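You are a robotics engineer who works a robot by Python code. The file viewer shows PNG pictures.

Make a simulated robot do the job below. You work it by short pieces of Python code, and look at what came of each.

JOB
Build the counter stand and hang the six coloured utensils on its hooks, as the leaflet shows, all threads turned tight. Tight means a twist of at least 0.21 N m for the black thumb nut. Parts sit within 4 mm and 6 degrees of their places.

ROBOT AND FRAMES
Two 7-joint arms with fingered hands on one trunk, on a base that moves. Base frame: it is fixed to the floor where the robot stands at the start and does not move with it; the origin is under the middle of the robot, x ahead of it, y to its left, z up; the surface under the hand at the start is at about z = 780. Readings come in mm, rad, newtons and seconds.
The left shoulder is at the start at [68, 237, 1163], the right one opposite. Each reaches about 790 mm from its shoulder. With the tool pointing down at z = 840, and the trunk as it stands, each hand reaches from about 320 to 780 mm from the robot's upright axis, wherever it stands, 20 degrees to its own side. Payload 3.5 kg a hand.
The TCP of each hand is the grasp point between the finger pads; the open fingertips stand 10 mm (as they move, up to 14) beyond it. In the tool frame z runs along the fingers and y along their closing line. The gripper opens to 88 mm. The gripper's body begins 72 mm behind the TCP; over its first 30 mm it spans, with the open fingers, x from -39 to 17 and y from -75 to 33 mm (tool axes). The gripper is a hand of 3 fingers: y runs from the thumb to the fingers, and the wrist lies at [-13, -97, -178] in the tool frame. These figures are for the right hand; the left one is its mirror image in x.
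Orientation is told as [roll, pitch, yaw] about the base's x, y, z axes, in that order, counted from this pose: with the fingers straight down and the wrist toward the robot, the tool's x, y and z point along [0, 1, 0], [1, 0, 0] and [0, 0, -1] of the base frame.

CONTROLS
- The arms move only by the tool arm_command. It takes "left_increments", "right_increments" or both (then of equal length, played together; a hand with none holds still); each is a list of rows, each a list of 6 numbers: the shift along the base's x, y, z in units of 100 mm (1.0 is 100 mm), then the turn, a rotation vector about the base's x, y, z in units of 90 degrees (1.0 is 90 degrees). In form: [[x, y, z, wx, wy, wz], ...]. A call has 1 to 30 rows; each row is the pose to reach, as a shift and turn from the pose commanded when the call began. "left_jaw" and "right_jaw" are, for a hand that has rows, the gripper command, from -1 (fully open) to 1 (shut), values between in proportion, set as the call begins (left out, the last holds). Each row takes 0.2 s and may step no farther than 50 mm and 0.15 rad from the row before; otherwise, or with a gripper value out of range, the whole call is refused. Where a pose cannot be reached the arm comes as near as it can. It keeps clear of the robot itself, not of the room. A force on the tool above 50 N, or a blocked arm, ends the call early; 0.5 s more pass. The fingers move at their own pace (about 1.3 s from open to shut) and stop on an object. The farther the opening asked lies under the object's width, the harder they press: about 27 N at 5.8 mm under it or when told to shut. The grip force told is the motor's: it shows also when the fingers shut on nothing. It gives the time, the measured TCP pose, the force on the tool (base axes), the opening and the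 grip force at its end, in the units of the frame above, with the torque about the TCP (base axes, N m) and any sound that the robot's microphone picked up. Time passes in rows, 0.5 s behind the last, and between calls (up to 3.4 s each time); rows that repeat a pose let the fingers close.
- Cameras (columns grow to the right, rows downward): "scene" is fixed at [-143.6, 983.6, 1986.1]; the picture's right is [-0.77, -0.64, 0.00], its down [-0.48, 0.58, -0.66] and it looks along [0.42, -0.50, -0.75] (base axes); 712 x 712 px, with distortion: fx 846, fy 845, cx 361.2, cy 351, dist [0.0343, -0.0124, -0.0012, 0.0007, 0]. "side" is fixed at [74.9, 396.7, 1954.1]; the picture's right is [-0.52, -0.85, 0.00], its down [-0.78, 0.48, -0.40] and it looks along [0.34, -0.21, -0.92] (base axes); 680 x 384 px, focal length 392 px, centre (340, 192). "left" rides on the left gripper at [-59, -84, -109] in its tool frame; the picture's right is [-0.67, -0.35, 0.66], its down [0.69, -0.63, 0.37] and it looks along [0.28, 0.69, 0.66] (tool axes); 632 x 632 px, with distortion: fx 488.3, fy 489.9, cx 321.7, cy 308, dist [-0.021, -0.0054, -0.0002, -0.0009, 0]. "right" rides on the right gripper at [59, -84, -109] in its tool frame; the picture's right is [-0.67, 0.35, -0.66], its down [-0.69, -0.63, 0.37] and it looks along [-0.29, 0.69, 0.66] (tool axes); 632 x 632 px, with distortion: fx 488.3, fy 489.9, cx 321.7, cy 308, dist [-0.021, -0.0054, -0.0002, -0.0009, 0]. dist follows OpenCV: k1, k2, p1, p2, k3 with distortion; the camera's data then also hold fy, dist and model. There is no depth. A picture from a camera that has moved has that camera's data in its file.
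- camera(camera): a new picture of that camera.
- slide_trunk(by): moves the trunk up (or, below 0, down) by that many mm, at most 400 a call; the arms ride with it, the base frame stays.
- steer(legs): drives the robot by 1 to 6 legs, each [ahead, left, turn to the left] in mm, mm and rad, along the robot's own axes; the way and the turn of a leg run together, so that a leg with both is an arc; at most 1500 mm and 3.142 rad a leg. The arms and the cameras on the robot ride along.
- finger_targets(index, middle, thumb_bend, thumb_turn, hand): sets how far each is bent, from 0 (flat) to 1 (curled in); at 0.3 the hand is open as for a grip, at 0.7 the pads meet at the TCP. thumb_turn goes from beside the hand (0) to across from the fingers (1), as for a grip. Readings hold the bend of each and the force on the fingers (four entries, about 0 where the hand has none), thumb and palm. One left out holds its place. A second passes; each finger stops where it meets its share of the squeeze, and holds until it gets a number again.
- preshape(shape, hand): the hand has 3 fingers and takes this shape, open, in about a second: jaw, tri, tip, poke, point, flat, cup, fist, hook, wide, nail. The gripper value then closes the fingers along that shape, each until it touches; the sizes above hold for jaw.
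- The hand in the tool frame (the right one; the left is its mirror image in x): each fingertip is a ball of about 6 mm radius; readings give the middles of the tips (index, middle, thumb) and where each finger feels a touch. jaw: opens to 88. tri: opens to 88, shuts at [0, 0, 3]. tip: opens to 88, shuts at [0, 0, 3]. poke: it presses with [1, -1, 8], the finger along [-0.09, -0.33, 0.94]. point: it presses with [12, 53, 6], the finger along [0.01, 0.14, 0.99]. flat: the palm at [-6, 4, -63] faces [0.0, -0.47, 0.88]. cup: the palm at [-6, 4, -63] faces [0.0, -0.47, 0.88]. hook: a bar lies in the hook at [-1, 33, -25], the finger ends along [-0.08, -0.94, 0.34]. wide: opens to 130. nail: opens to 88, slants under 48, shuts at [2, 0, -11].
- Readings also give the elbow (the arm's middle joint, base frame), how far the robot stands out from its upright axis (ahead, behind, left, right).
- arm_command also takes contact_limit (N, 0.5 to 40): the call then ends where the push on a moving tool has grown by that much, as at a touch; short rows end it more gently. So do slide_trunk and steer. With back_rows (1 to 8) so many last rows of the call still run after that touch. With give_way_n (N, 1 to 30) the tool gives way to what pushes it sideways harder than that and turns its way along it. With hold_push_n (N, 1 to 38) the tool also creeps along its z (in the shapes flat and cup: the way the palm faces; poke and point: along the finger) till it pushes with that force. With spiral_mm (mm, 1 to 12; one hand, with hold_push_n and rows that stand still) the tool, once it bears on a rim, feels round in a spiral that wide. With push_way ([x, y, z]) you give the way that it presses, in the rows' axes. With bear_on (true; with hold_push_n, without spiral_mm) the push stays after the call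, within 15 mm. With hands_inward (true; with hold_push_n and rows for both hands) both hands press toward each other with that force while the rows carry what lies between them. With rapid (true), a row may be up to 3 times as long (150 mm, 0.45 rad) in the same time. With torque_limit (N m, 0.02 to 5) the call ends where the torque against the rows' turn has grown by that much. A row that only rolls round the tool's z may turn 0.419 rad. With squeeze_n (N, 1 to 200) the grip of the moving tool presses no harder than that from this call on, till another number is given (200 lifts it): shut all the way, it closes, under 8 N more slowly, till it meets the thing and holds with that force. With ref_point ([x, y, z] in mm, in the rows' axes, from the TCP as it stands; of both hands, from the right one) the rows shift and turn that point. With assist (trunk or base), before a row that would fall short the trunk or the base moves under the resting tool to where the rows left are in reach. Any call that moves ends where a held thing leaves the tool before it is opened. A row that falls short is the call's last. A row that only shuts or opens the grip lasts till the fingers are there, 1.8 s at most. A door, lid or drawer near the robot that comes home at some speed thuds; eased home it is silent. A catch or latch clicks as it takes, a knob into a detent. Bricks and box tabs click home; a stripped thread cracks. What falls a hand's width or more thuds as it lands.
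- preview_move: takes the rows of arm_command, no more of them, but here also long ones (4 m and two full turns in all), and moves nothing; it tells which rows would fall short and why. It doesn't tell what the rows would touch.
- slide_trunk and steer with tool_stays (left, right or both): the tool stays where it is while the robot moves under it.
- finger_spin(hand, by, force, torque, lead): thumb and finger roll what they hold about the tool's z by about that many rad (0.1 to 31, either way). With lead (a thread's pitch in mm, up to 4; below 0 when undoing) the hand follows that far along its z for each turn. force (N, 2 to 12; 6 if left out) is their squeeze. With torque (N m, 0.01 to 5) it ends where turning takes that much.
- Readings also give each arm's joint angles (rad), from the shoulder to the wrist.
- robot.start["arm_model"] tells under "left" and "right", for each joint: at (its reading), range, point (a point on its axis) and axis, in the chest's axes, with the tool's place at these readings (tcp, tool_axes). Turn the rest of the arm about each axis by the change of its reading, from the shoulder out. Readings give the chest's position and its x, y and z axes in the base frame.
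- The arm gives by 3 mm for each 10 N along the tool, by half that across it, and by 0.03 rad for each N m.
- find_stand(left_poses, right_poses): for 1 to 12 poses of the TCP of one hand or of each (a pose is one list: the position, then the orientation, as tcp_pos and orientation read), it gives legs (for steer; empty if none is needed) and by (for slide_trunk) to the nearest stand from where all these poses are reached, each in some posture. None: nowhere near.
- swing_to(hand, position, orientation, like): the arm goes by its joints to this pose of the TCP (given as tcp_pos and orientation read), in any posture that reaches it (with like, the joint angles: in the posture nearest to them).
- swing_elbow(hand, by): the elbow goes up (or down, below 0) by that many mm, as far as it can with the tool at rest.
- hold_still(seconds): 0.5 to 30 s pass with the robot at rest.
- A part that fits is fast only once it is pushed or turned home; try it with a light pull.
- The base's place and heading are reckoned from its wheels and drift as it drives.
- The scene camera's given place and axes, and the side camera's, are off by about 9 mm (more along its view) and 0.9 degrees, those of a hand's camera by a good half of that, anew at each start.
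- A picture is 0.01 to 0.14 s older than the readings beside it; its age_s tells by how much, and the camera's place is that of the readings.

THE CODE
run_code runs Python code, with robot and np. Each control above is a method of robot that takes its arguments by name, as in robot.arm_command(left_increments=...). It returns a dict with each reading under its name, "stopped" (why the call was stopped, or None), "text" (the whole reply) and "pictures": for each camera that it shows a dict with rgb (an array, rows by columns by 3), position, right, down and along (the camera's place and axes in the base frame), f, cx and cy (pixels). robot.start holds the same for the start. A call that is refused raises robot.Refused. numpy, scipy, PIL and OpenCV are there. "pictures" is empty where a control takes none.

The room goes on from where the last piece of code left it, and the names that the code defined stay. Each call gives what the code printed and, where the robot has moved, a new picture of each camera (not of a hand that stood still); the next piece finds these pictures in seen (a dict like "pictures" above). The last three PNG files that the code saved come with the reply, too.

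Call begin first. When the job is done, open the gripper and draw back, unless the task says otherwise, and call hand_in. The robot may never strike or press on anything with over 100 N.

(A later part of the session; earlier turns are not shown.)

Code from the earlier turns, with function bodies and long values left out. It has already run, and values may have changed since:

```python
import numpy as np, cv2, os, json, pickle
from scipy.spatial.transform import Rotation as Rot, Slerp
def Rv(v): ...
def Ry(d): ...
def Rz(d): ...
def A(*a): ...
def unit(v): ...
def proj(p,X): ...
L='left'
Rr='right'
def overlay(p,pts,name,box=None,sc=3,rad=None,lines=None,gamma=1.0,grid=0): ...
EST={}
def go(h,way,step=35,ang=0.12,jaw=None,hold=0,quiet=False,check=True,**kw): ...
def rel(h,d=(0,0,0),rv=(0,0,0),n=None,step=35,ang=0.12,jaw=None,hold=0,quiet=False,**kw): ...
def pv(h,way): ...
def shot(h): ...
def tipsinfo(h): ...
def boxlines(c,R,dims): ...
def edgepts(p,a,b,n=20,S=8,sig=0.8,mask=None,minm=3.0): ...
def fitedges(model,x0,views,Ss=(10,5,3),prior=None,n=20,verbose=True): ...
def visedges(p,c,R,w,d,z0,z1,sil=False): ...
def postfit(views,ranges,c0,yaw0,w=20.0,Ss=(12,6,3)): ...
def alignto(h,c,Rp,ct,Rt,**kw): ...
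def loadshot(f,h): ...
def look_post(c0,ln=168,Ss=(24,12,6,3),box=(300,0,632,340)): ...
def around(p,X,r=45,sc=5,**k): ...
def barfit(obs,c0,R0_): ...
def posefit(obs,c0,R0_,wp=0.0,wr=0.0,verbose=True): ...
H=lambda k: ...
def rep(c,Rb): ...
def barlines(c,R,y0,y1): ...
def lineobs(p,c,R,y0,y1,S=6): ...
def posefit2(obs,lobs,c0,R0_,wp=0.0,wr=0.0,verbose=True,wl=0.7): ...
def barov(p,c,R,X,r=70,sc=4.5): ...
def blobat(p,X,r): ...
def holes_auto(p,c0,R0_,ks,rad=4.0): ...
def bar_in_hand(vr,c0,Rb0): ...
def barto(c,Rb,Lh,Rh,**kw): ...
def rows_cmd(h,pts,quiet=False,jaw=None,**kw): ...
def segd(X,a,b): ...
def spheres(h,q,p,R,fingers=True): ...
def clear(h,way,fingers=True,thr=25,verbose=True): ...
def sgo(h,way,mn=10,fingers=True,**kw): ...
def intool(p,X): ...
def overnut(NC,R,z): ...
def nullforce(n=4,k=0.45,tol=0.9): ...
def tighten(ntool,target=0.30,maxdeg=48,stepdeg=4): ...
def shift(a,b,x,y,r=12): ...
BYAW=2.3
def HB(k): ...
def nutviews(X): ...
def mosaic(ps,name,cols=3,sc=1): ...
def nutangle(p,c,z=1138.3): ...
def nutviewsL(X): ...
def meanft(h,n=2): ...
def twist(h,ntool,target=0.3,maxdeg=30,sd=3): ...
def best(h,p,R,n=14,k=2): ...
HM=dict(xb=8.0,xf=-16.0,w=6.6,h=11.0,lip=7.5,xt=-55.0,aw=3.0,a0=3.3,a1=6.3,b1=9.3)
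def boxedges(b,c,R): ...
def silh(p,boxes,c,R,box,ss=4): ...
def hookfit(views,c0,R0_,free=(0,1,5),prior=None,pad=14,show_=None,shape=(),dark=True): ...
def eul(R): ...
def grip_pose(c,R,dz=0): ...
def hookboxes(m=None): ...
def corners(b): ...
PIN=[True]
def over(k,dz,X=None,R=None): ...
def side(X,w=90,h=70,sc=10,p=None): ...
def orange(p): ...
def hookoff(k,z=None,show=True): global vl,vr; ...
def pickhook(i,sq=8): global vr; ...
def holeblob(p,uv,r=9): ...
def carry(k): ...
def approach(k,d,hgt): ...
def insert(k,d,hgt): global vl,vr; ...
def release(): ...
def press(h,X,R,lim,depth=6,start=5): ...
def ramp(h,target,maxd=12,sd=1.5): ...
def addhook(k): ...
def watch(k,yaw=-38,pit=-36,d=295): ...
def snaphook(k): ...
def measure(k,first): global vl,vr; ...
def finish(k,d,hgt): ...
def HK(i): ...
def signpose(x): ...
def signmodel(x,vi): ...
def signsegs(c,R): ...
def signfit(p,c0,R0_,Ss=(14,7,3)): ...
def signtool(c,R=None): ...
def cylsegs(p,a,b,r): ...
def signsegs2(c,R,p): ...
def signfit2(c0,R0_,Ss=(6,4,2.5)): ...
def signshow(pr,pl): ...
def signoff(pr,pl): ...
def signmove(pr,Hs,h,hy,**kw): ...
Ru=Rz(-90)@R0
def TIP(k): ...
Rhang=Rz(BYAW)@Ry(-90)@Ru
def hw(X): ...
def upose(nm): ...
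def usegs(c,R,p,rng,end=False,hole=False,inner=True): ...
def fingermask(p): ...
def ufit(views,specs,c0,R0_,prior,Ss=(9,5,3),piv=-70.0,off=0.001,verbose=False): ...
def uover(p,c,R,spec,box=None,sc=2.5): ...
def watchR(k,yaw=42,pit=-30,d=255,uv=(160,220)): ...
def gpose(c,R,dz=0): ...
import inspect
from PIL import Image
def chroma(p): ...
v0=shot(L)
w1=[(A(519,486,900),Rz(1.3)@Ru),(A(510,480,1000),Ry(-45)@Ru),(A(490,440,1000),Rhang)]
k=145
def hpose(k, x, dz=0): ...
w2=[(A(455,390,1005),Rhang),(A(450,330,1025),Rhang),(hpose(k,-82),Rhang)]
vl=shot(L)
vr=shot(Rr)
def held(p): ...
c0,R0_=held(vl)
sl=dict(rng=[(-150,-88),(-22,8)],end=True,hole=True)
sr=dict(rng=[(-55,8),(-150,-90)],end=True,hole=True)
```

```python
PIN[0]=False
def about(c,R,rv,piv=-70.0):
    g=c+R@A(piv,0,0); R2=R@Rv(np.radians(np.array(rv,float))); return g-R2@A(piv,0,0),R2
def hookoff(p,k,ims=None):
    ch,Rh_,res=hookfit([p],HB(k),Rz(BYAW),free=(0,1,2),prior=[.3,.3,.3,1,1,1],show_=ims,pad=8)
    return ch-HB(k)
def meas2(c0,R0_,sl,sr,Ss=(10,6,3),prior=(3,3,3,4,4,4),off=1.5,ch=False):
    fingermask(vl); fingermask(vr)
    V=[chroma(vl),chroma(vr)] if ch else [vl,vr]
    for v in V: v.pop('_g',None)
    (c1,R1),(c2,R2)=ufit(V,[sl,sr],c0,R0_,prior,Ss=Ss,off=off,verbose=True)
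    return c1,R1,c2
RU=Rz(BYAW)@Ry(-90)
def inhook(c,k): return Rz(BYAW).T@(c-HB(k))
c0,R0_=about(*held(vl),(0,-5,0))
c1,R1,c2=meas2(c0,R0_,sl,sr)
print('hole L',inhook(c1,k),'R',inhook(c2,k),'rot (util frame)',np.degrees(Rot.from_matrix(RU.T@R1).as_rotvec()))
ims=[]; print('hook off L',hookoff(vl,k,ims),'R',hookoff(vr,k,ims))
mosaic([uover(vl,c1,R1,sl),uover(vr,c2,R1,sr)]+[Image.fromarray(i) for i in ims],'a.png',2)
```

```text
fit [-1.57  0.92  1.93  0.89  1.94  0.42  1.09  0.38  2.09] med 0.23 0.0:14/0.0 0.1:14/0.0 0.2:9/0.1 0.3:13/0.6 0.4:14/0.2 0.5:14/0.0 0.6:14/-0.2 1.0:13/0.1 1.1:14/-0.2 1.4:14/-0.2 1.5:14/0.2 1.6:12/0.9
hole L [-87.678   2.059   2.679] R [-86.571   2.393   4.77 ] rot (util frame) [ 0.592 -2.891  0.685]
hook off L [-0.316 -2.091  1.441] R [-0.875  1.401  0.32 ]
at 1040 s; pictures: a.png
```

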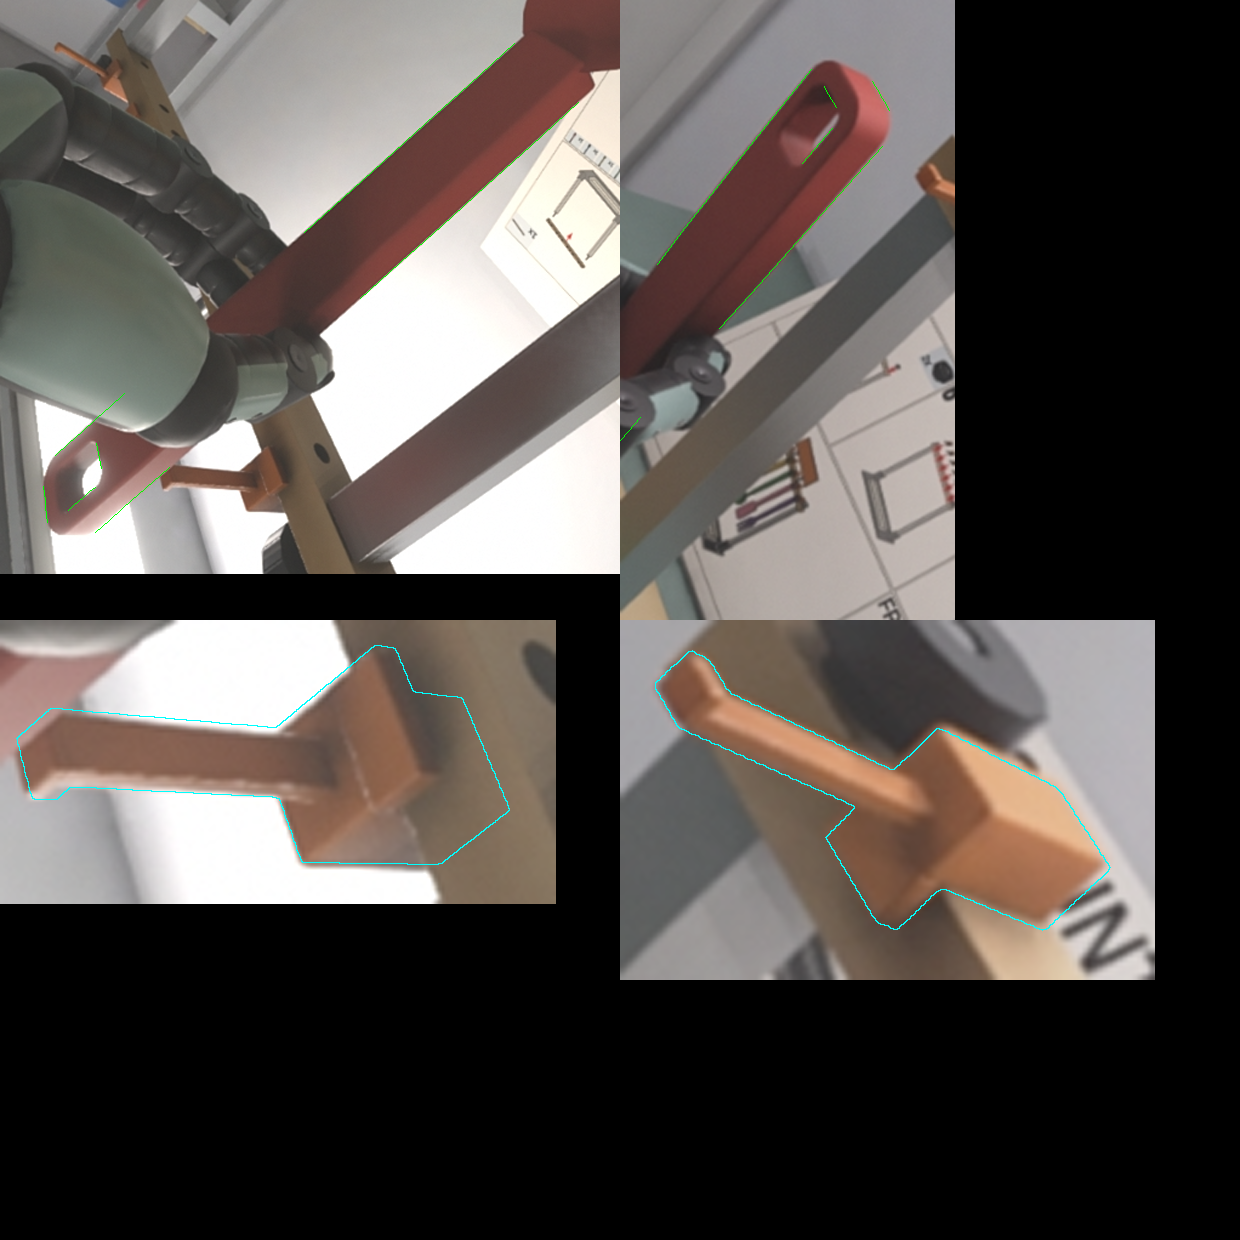

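```python
src='''
def armsegs(p,k,d=0):
    c=HB(k)+d; R=Rz(BYAW); v=R.T@(p['position']-(c+R@A(-40,0,4.55))); S=[]; P_=lambda *a:c+R@A(*a)
    for i in(-1,1):
        for j in(-1,1):
            if (v[1]*i>3)!=(v[2]*j>1.5): S.append((P_(-48,i*2.9,4.55+j*1.45),P_(-22,i*2.9,4.55+j*1.45)))
    return S
def tipsegs(p,k,d=0):
    c=HB(k)+d; R=Rz(BYAW); v=R.T@(p['position']-TIP(k)); P_=lambda *a:c+R@A(*a)
    i=-1 if v[1]>0 else 1
    return [(P_(-55.3,i*2.9,4.2),P_(-55.3,i*2.9,7.3))]
def hookshift(p,k,show_=None,tip=True):
    m=lambda x,vi:armsegs(p,k,x)+(tipsegs(p,k,x) if tip else [])
    q=dict(p); q.pop('mask',None); q.pop('_g',None)
    x=fitedges(m,np.zeros(3),[q],Ss=(5,3,2.5),prior=[1.5]*3,n=10,verbose=False)
    if show_ is not None:
        u=proj(p,HB(k)+Rz(BYAW)@A(-45,0,5)); x0,y0=np.clip(u-70,0,492).astype(int)
        show_.append(overlay(p,[],None,box=(x0,y0,x0+140,y0+140),sc=4.4,lines=m(x,0)))
    return x
def place_u(c1,R1,ct,Rt=None,**kw):
    """move the held utensil from the measured pose to the target pose; returns the expected pose"""
    Rt=RU if Rt is None else Rt
    dR=Rt@R1.T; p0,Rr0=EST[L]
    pn=ct+dR@(vl['tcp']-c1)
    r=go(L,(pn,dR@vl['Rm']),**kw); return r
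def keep(c1,R1):
    global INH; INH=(vl['Rm'].T@(c1-vl['tcp']),vl['Rm'].T@R1)
def held(p): return p['tcp']+p['Rm']@INH[0],p['Rm']@INH[1]
def HP(k,x,y=0,z=5.7): return HB(k)+Rz(BYAW)@A(x,y,z)
def rot_u(R1): return np.degrees(Rot.from_matrix(RU.T@R1).as_rotvec())
'''
open('lib11.py','w').write(src); exec(src)
keep(c1,R1); print(INH)
ims=[]; dl=hookshift(vl,k,ims); dr=hookshift(vr,k,ims); print(dl,dr)
place_u(c1,R1,HP(k,-68,-0.5,5.7),step=8)
vl=shot(L); vr=shot(Rr)
c1,R1,c2=meas2(*held(vl),sl,sr,Ss=(6,4,3))
dl=hookshift(vl,k,ims); dr=hookshift(vr,k,ims); print(dl,dr)
print('hole L',inhook(c1-dl,k),'R',inhook(c2-dr,k),'rot',rot_u(R1))
mosaic(ims+[uover(vl,c1,R1,sl),uover(vr,c2,R1,sr)],'a.png',3)
```

```text
(array([68.666, -1.958, -2.926]), array([[ 0.999, -0.008, -0.053],
       [-0.008, -1.   ,  0.015],
       [-0.053, -0.015, -0.998]]))
[-0.155 -1.217  0.794] [-0.074  2.681 -0.163]
 L t 1041.4 p [ 466.   315.5 1059.7] est [ 465.7  316.1 1060.3] o [ 86.9   0.6 -88.5] F [-0.2 -0.1 -1.3] T [0.   0.02 0.01] gap 14.7 gf 13.8 el [179. 592. 887.] 
fit [ 0.43 -0.64 -0.16  0.2  -0.02 -1.06 -0.04 -0.3  -1.97] med 0.21 0.0:14/0.0 0.1:14/0.0 0.2:10/-0.0 0.3:14/-0.2 0.4:14/-0.1 0.5:14/0.3 0.6:14/0.1 1.0:13/0.0 1.1:14/-0.1 1.2:2/0.2 1.3:1/1.8 1.4:13/-0.1 1.5:11/0.2 1.6:6/0.0
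[ 0.559 -1.282 -0.164] [-0.205  3.024 -0.31 ]
hole L [-68.405  -2.268   5.903] R [-67.866  -6.896   4.081] rot [ 0.225 -0.026 -1.264]
at 1041 s; pictures: scene, left, side, a.png
```

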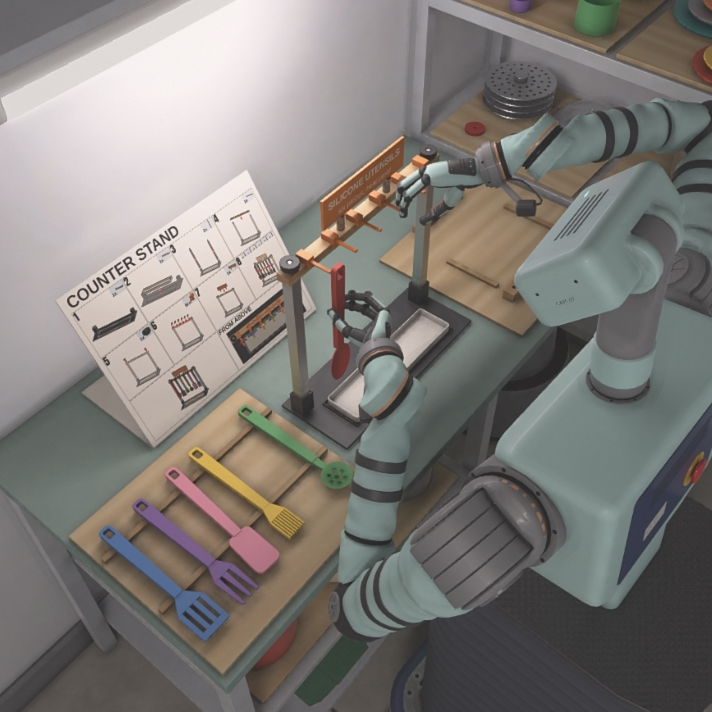

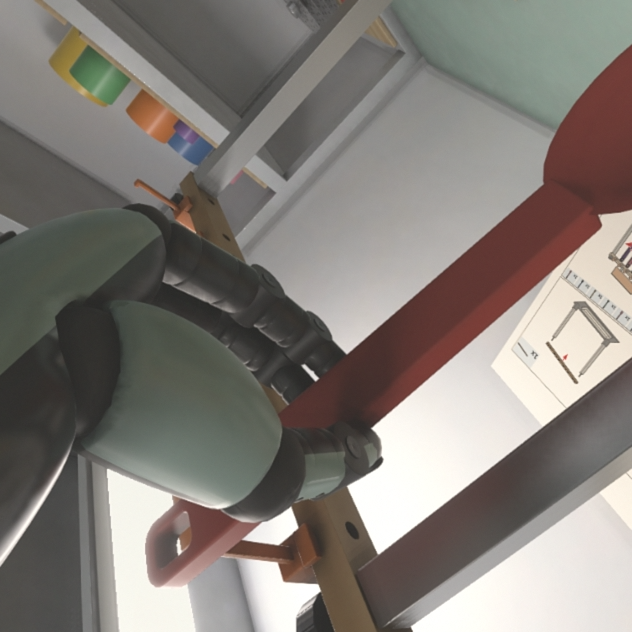

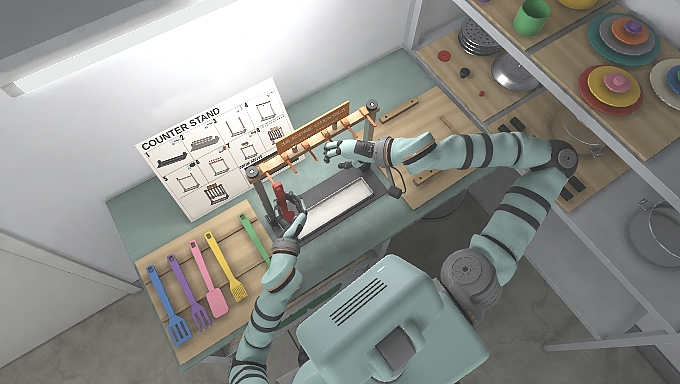

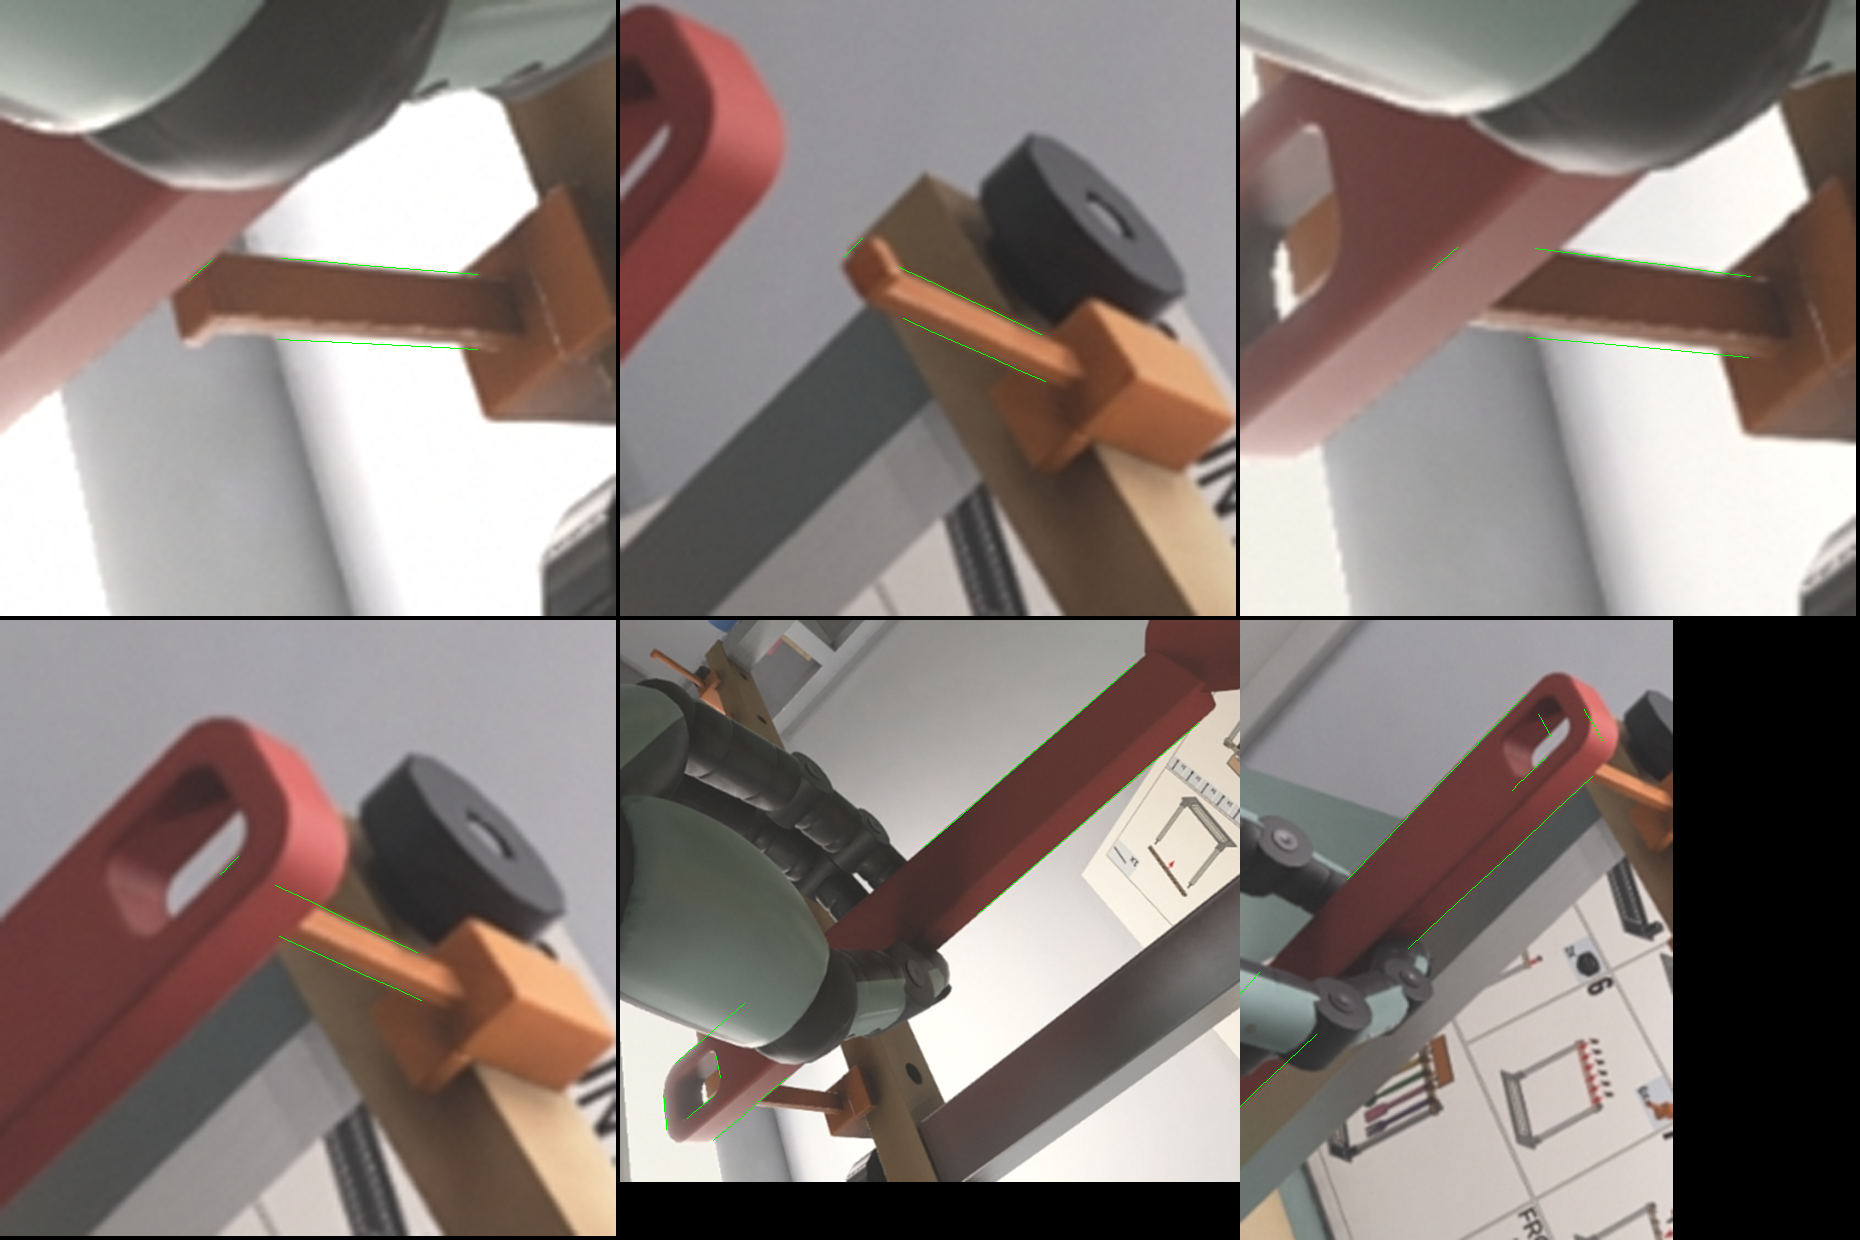

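```python
src='''
def rrect(x0,x1,w0,w1,r,both=True,n=7):
    P_=[]
    for a in np.linspace(0,np.pi/2,n): P_.append((x1-r+r*np.cos(a),w1-r+r*np.sin(a)))
    if both:
        for a in np.linspace(np.pi/2,np.pi,n): P_.append((x0+r+r*np.cos(a),w0-r+r*np.sin(a)))
    else: P_.append((x0,w0))
    P_=np.array(P_); return np.vstack([P_,(P_*A(1,-1))[::-1]])
OUT=rrect(-158,14.5,hw(-158),10.85,6.5,False); HOLE=rrect(-8.85,8.85,6.5,6.5,4)
def uwire(c,R,X0=-158):
    S=[]
    for Pf in(OUT,HOLE):
        for z in(-5,5):
            X=np.c_[Pf,np.full(len(Pf),z)]@R.T+c; S+=[(X[i],X[(i+1)%len(X)]) for i in range(len(X))]
    return S
def comb(a,da,b,db):
    M=np.zeros((3,3)); v=np.zeros(3)
    for x,d in((a,da),(b,db)):
        d=unit(d); Pm=np.eye(3)-0.97*np.outer(d,d); M+=Pm; v+=Pm@x
    X=np.linalg.solve(M,v); n=unit(np.cross(da,db))
    return X,float((a-b)@n)
'''
open('lib12.py','w').write(src); exec(src)
c0,R0_=held(vl)
c1,R1,c2=meas2(c0,R0_,sl,sr,Ss=(8,5,3),ch=True)
print('hole L',inhook(c1,k),'R',inhook(c2,k),'rot',rot_u(R1))
def bx(p,X,r=75): 
    u=proj(p,X); x0,y0=np.clip(u-r,0,632-2*r).astype(int); return (x0,y0,x0+2*r,y0+2*r)
hl=[e for b in hookboxes()[2:] for e in boxedges(b,HB(k),Rz(BYAW))]
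mosaic([overlay(vl,[],None,box=bx(vl,HP(k,-58),90),sc=5,lines=uwire(c1,R1)+hl),overlay(vr,[],None,box=bx(vr,HP(k,-55),90),sc=5,lines=uwire(c2,R1)+hl)],'a.png',2); print(HM)
```

```text
fit [ 2.33 -1.79 -1.82  0.54  0.06 -1.01 -0.04  2.28  0.45] med 0.23 0.0:14/-0.1 0.1:14/0.2 0.2:8/0.2 0.3:14/0.1 0.4:14/0.1 0.5:14/-0.2 0.6:14/-0.1 1.0:14/0.0 1.1:14/-0.2 1.2:3/-0.0 1.3:1/0.6 1.4:14/-0.4 1.5:14/0.3 1.6:14/0.5
hole L [-66.13   -4.664   7.633] R [-66.078  -2.389   8.083] rot [ 0.564  0.056 -1.216]
{'xb': 8.0, 'xf': -16.0, 'w': 6.8, 'h': 11.5, 'lip': 7.3, 'xt': -55.4, 'aw': 3.0, 'a0': 3.1, 'a1': 6.0, 'b1': 8.3}
at 1041 s; pictures: a.png
```

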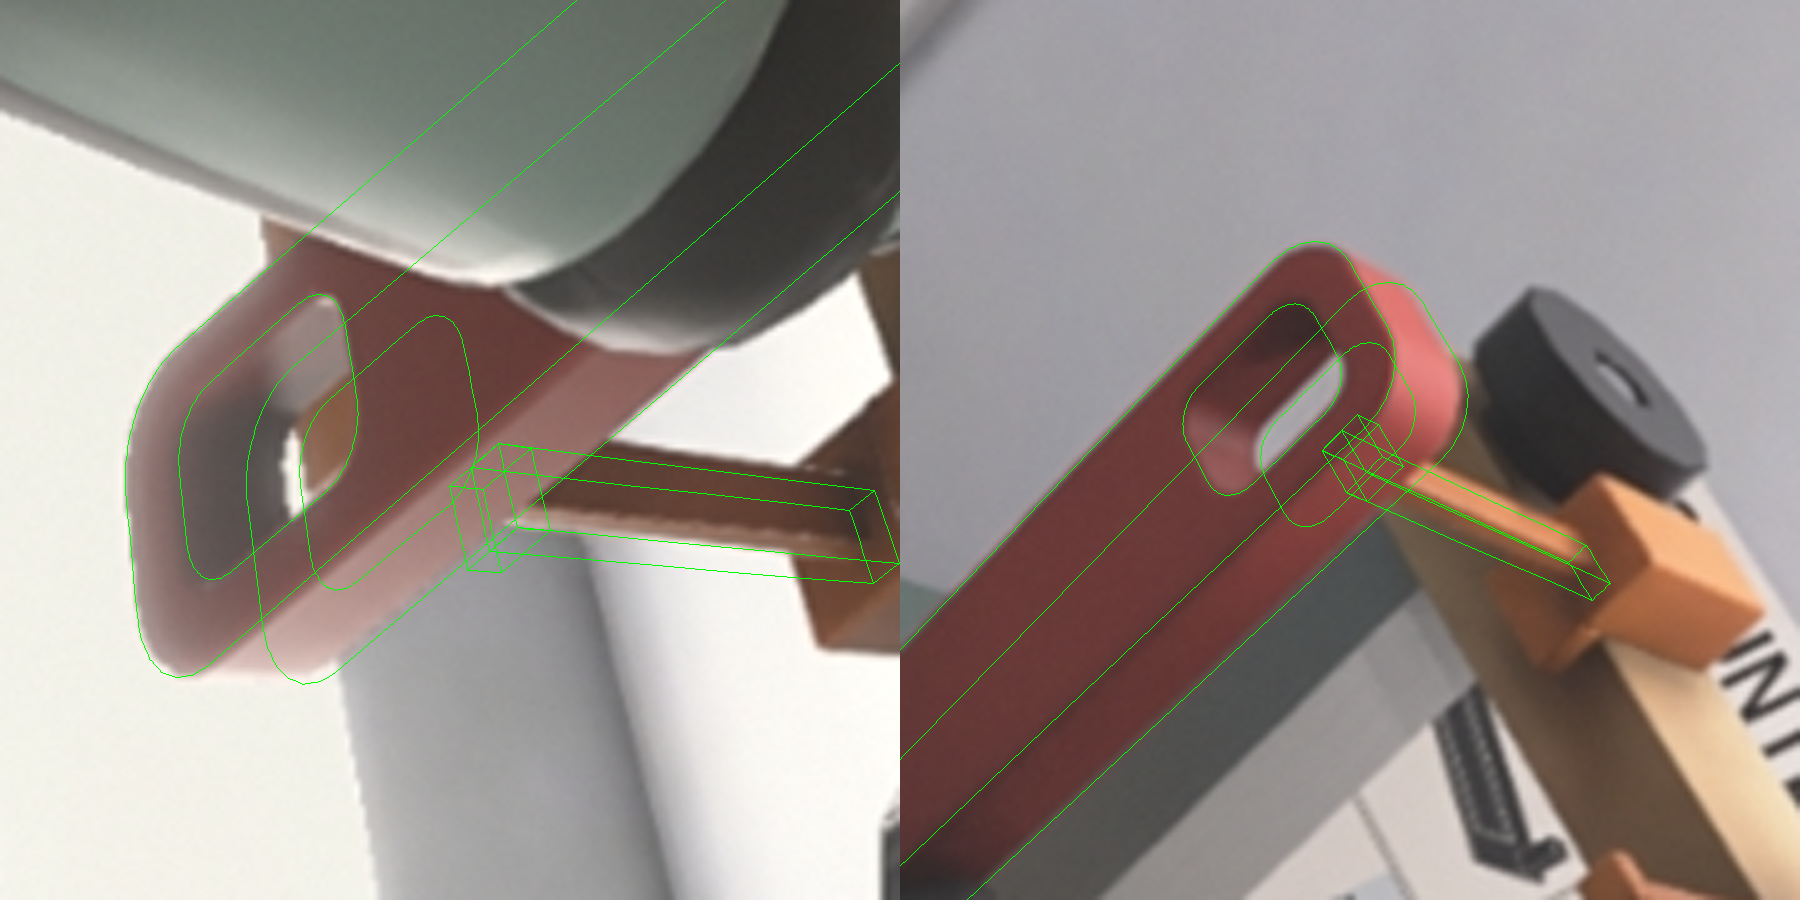

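```python
src='''
def armsegs(p,k,d=0,xr=(-44,-22)):
    c=HB(k)+d; R=Rz(BYAW); v=R.T@(p['position']-(c+R@A(-40,0,4.55))); S=[]; P_=lambda *a:c+R@A(*a)
    for i in(-1,1):
        for j in(-1,1):
            if (v[1]*i>3)!=(v[2]*j>1.5): S.append((P_(xr[0],i*2.6,4.55+j*1.3),P_(xr[1],i*2.6,4.55+j*1.3)))
    return S
def hookshift(p,k,xr=(-40,-22),ch=True,d0=np.zeros(3)):
    m=lambda x,vi:armsegs(p,k,x+d0,xr)
    q=chroma(p) if ch else dict(p); q.pop('mask',None); q.pop('_g',None)
    return d0+fitedges(m,np.zeros(3),[q],Ss=(5,3,2.5),prior=[1.5]*3,n=10,verbose=False)
def hwire(k,d): return [e for b in hookboxes()[2:] for e in boxedges(b,HB(k)+d,Rz(BYAW))]+[e for e in boxedges(hookboxes()[0],HB(k)+d,Rz(BYAW))]
DL=A(0,-1.2,0.3); DR=A(-0.6,1.4,0.3)
def look2(k,Ss=(8,5,3),new=True,init=None,fixh=False,hole=True):
    global vl,vr,c1,R1,c2,DL,DR,REL
    if new: vl=shot(L); vr=shot(Rr)
    c0,R0_=held(vl) if init is None else init
    c1,R1,c2=meas2(c0,R0_,dict(sl,hole=hole),dict(sr,hole=hole),Ss=Ss,ch=True); keep(c1,R1)
    if not fixh:
        DL=hookshift(vl,k,ch=False,d0=DL); DR=hookshift(vr,k,d0=DR)
    a,b=inhook(c1-DL,k),inhook(c2-DR,k)
    REL,e=comb(a,Rz(BYAW).T@(c1-vl['position']),b,Rz(BYAW).T@(c1-vr['position']))
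    print('DL',DL.round(1),'DR',DR.round(1),'hole L',a.round(1),'R',b.round(1),'=> REL',REL.round(1),'mis',round(e,1),'rot',rot_u(R1).round(1))
    X=(c1+HP(k,-35))/2
    mosaic([overlay(vl,[],None,box=bx(vl,X,90),sc=5,lines=uwire(c1,R1)+hwire(k,DL)),overlay(vr,[],None,box=bx(vr,X,90),sc=5,lines=uwire(c2,R1)+hwire(k,DR))],'a.png',2)
def move_u(k,tgt,square=True,**kw):
    """bring the hole from REL to tgt (hook frame)"""
    global REL
    d=Rz(BYAW)@(np.array(tgt,float)-REL); rv=np.degrees(Rot.from_matrix(RU@R1.T).as_rotvec()) if square else np.zeros(3)
    a=c1-vl['tcp']; dt=d+a-Rv(np.radians(rv))@a
    r=rel(L,dt,rv,**kw); REL=np.array(tgt,float); return r
'''
open('lib13.py','w').write(src); exec(src)
look2(k,new=False)
move_u(k,(-64.5,0,6.5),n=2)
look2(k)
```

```text
fit [ 2.33 -1.79 -1.82  0.54  0.06 -1.01 -0.04  2.28  0.45] med 0.23 0.0:14/-0.1 0.1:14/0.2 0.2:8/0.2 0.3:14/0.1 0.4:14/0.1 0.5:14/-0.2 0.6:14/-0.1 1.0:14/0.0 1.1:14/-0.2 1.2:3/-0.0 1.3:1/0.6 1.4:14/-0.4 1.5:14/0.3 1.6:14/0.5
DL [ 0.  -1.6 -0.2] DR [-0.6  1.3  1.1] hole L [-66.1  -3.1   7.8] R [-65.5  -3.7   7. ] => REL [-65.9  -3.5   7.5] mis 1.1 rot [ 0.6  0.1 -1.2]
 L t 1042.3 p [ 468.3  319.2 1058.8] est [ 467.3  318.4 1059.2] o [ 87.   -0.9 -89. ] F [ 0.   0.1 -1. ] T [ 0.   -0.02 -0.01] gap 14.7 gf 14.2 el [177. 595. 885.] 
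fit [-0.21  0.1   0.15  0.12  0.03 -0.04 -0.46  2.45  0.6 ] med 0.24 0.0:14/-0.2 0.1:14/0.2 0.2:7/0.3 0.3:14/0.0 0.4:14/0.2 0.5:14/-0.3 0.6:14/-0.2 1.0:14/0.0 1.1:14/-0.3 1.2:3/-0.0 1.3:1/0.0 1.4:14/-0.1 1.5:14/0.3 1.6:14/0.2
DL [ 0.  -1.4 -0.2] DR [-0.6  1.1  1.5] hole L [-63.9   1.4   6.5] R [-63.8   1.3   5.5] => REL [-64.1   1.4   5.9] mis 0.8 rot [0.2 0.1 0.2]
at 1042 s; pictures: scene, side, a.png
```

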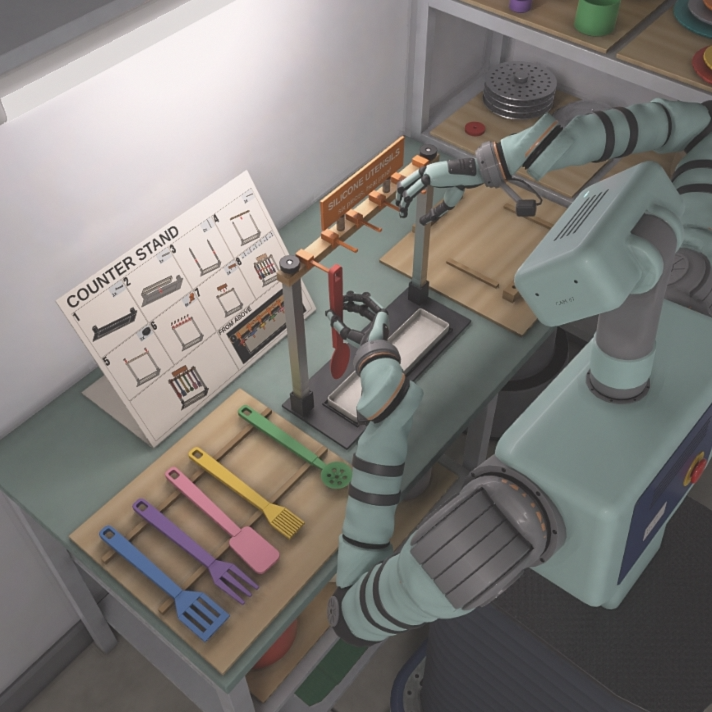

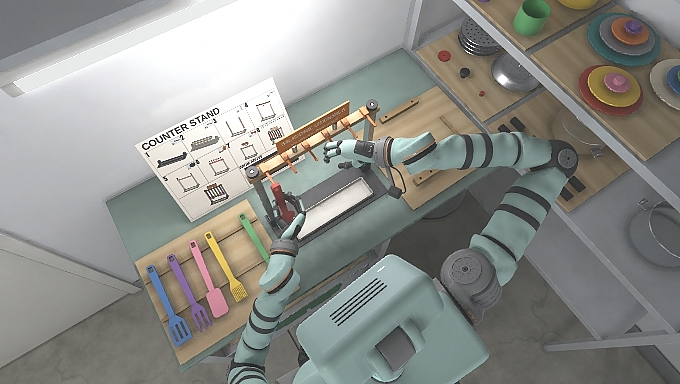

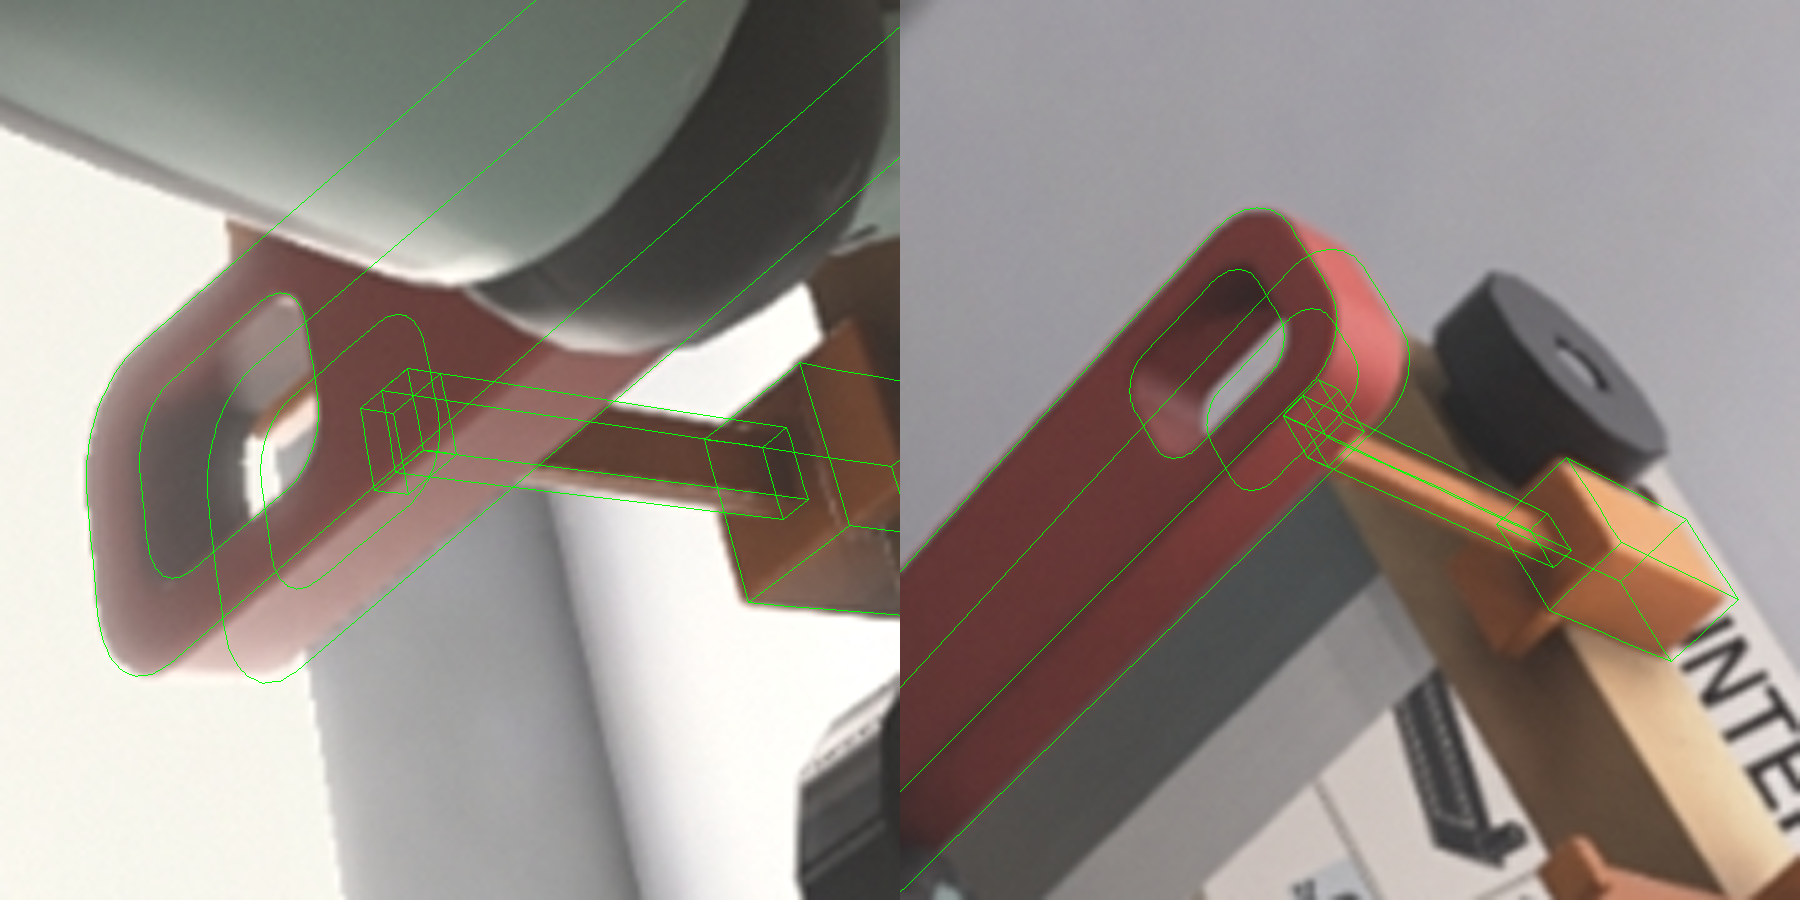

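```python
r=move_u(k,(-46,0.2,5.9),square=False,n=8,contact_limit=2)
look2(k,fixh=True,hole=False)
```

```text
L t 1044.4 p [ 487.   317.  1060.2] est [ 485.8  317.7 1059.5] o [ 87.   -0.7 -89. ] F [ 0.   0.2 -0.3] T [0. 0. 0.] gap 14.7 gf 14.2 el [190. 598. 896.] 
fit [ 0.22 -0.37 -0.36 -1.11 -0.27 -0.01  0.1   3.49  1.18] med 0.09 0.0:14/-0.0 0.1:14/0.1 0.2:7/0.8 0.3:11/-0.3 0.4:14/0.0 1.0:14/0.0 1.1:14/-0.1 1.2:9/-0.1 1.3:2/0.2 1.4:12/0.0
DL [ 0.  -1.4 -0.2] DR [-0.6  1.1  1.5] hole L [-45.5  -0.7   7.5] R [-44.7   0.2   7. ] => REL [-45.6  -0.6   7.4] mis -0.1 rot [-0.9 -0.2  0.2]
at 1044 s; pictures: scene, left, side, a.png
```

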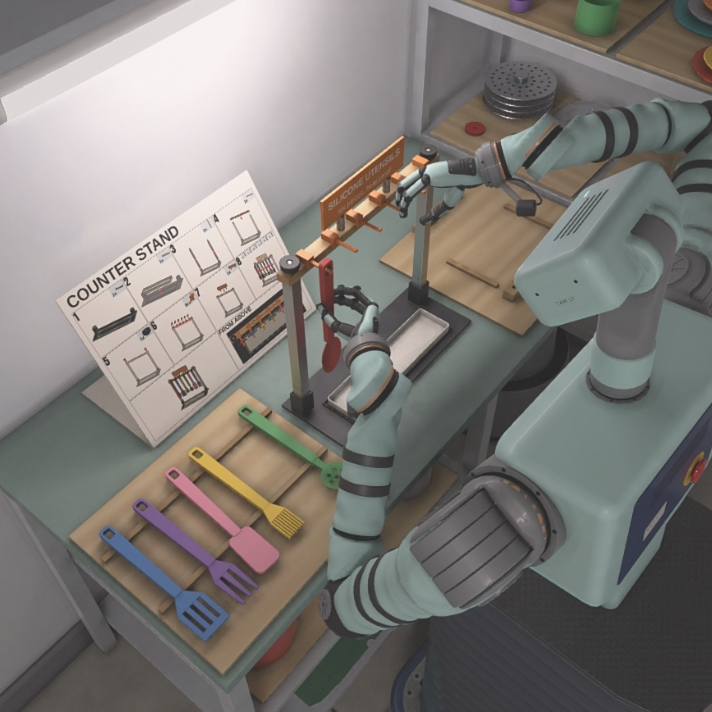

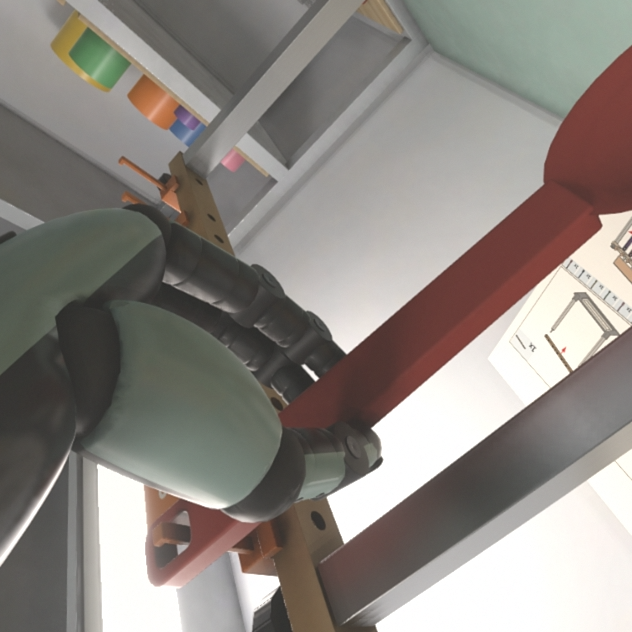

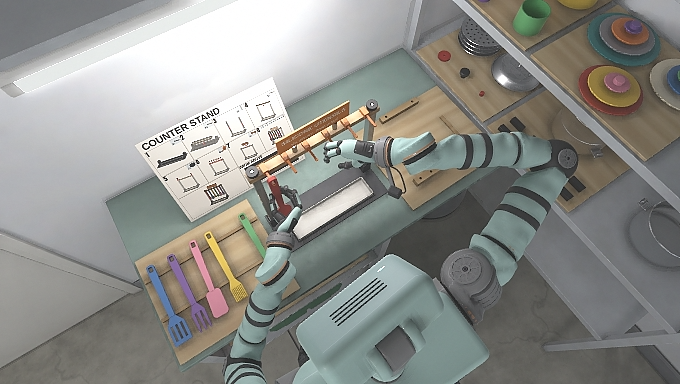

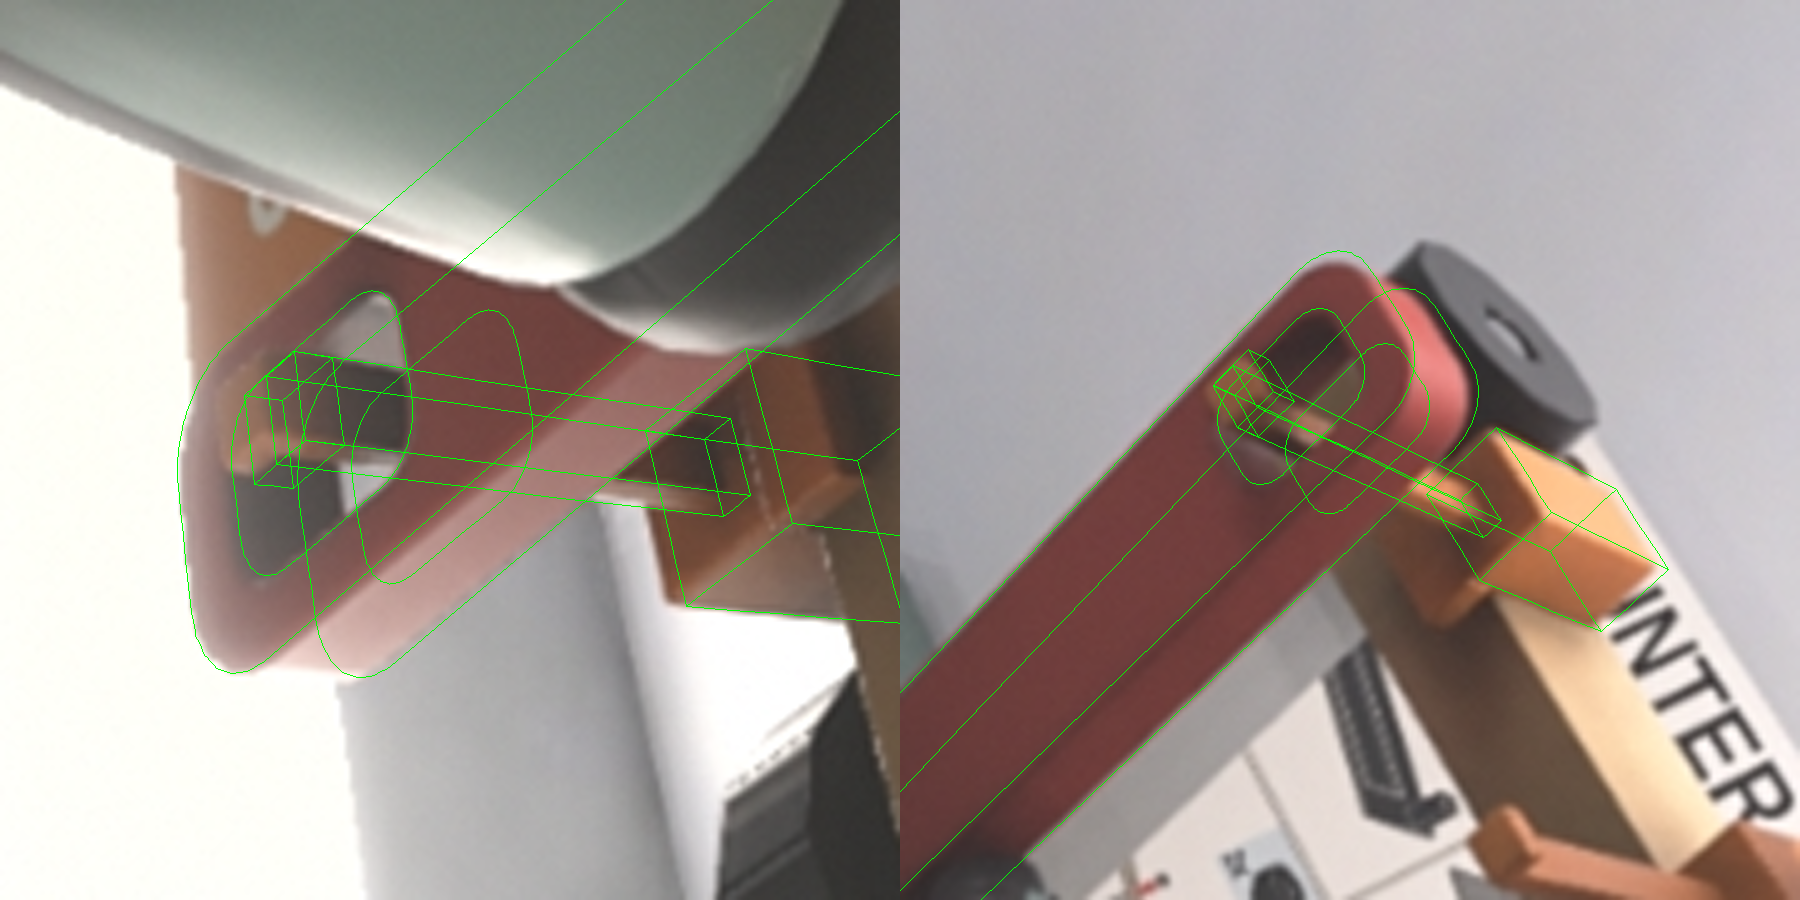

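```python
REL=A(-44.8,-0.3,6.7)
r=move_u(k,(-35.3,0,2),square=False,n=4,contact_limit=2)
look2(k,fixh=True,hole=False)
```

```text
L t 1045.7 p [ 495.5  318.2 1054.8] est [ 495.4  318.4 1054.8] o [ 87.   -0.7 -89. ] F [-0.1  0.1  0.3] T [ 0.01 -0.03 -0.02] gap 14.7 gf 13.8 el [193. 599. 898.] 
fit [ 0.23 -0.07 -0.11  0.13  0.02 -0.01 -0.31  2.96  1.41] med 0.07 0.0:14/-0.0 0.1:14/0.0 0.2:7/0.1 0.3:13/-0.9 0.4:14/-0.0 1.0:13/-0.0 1.1:14/-0.0 1.2:8/0.0 1.3:4/0.0 1.4:14/-0.0
DL [ 0.  -1.4 -0.2] DR [-0.6  1.1  1.5] hole L [-36.4  -0.3   2.8] R [-36.1   0.1   2.6] => REL [-36.5  -0.2   2.8] mis -0.0 rot [-0.7 -0.2  0.2]
at 1046 s; pictures: scene, left, side, a.png
```

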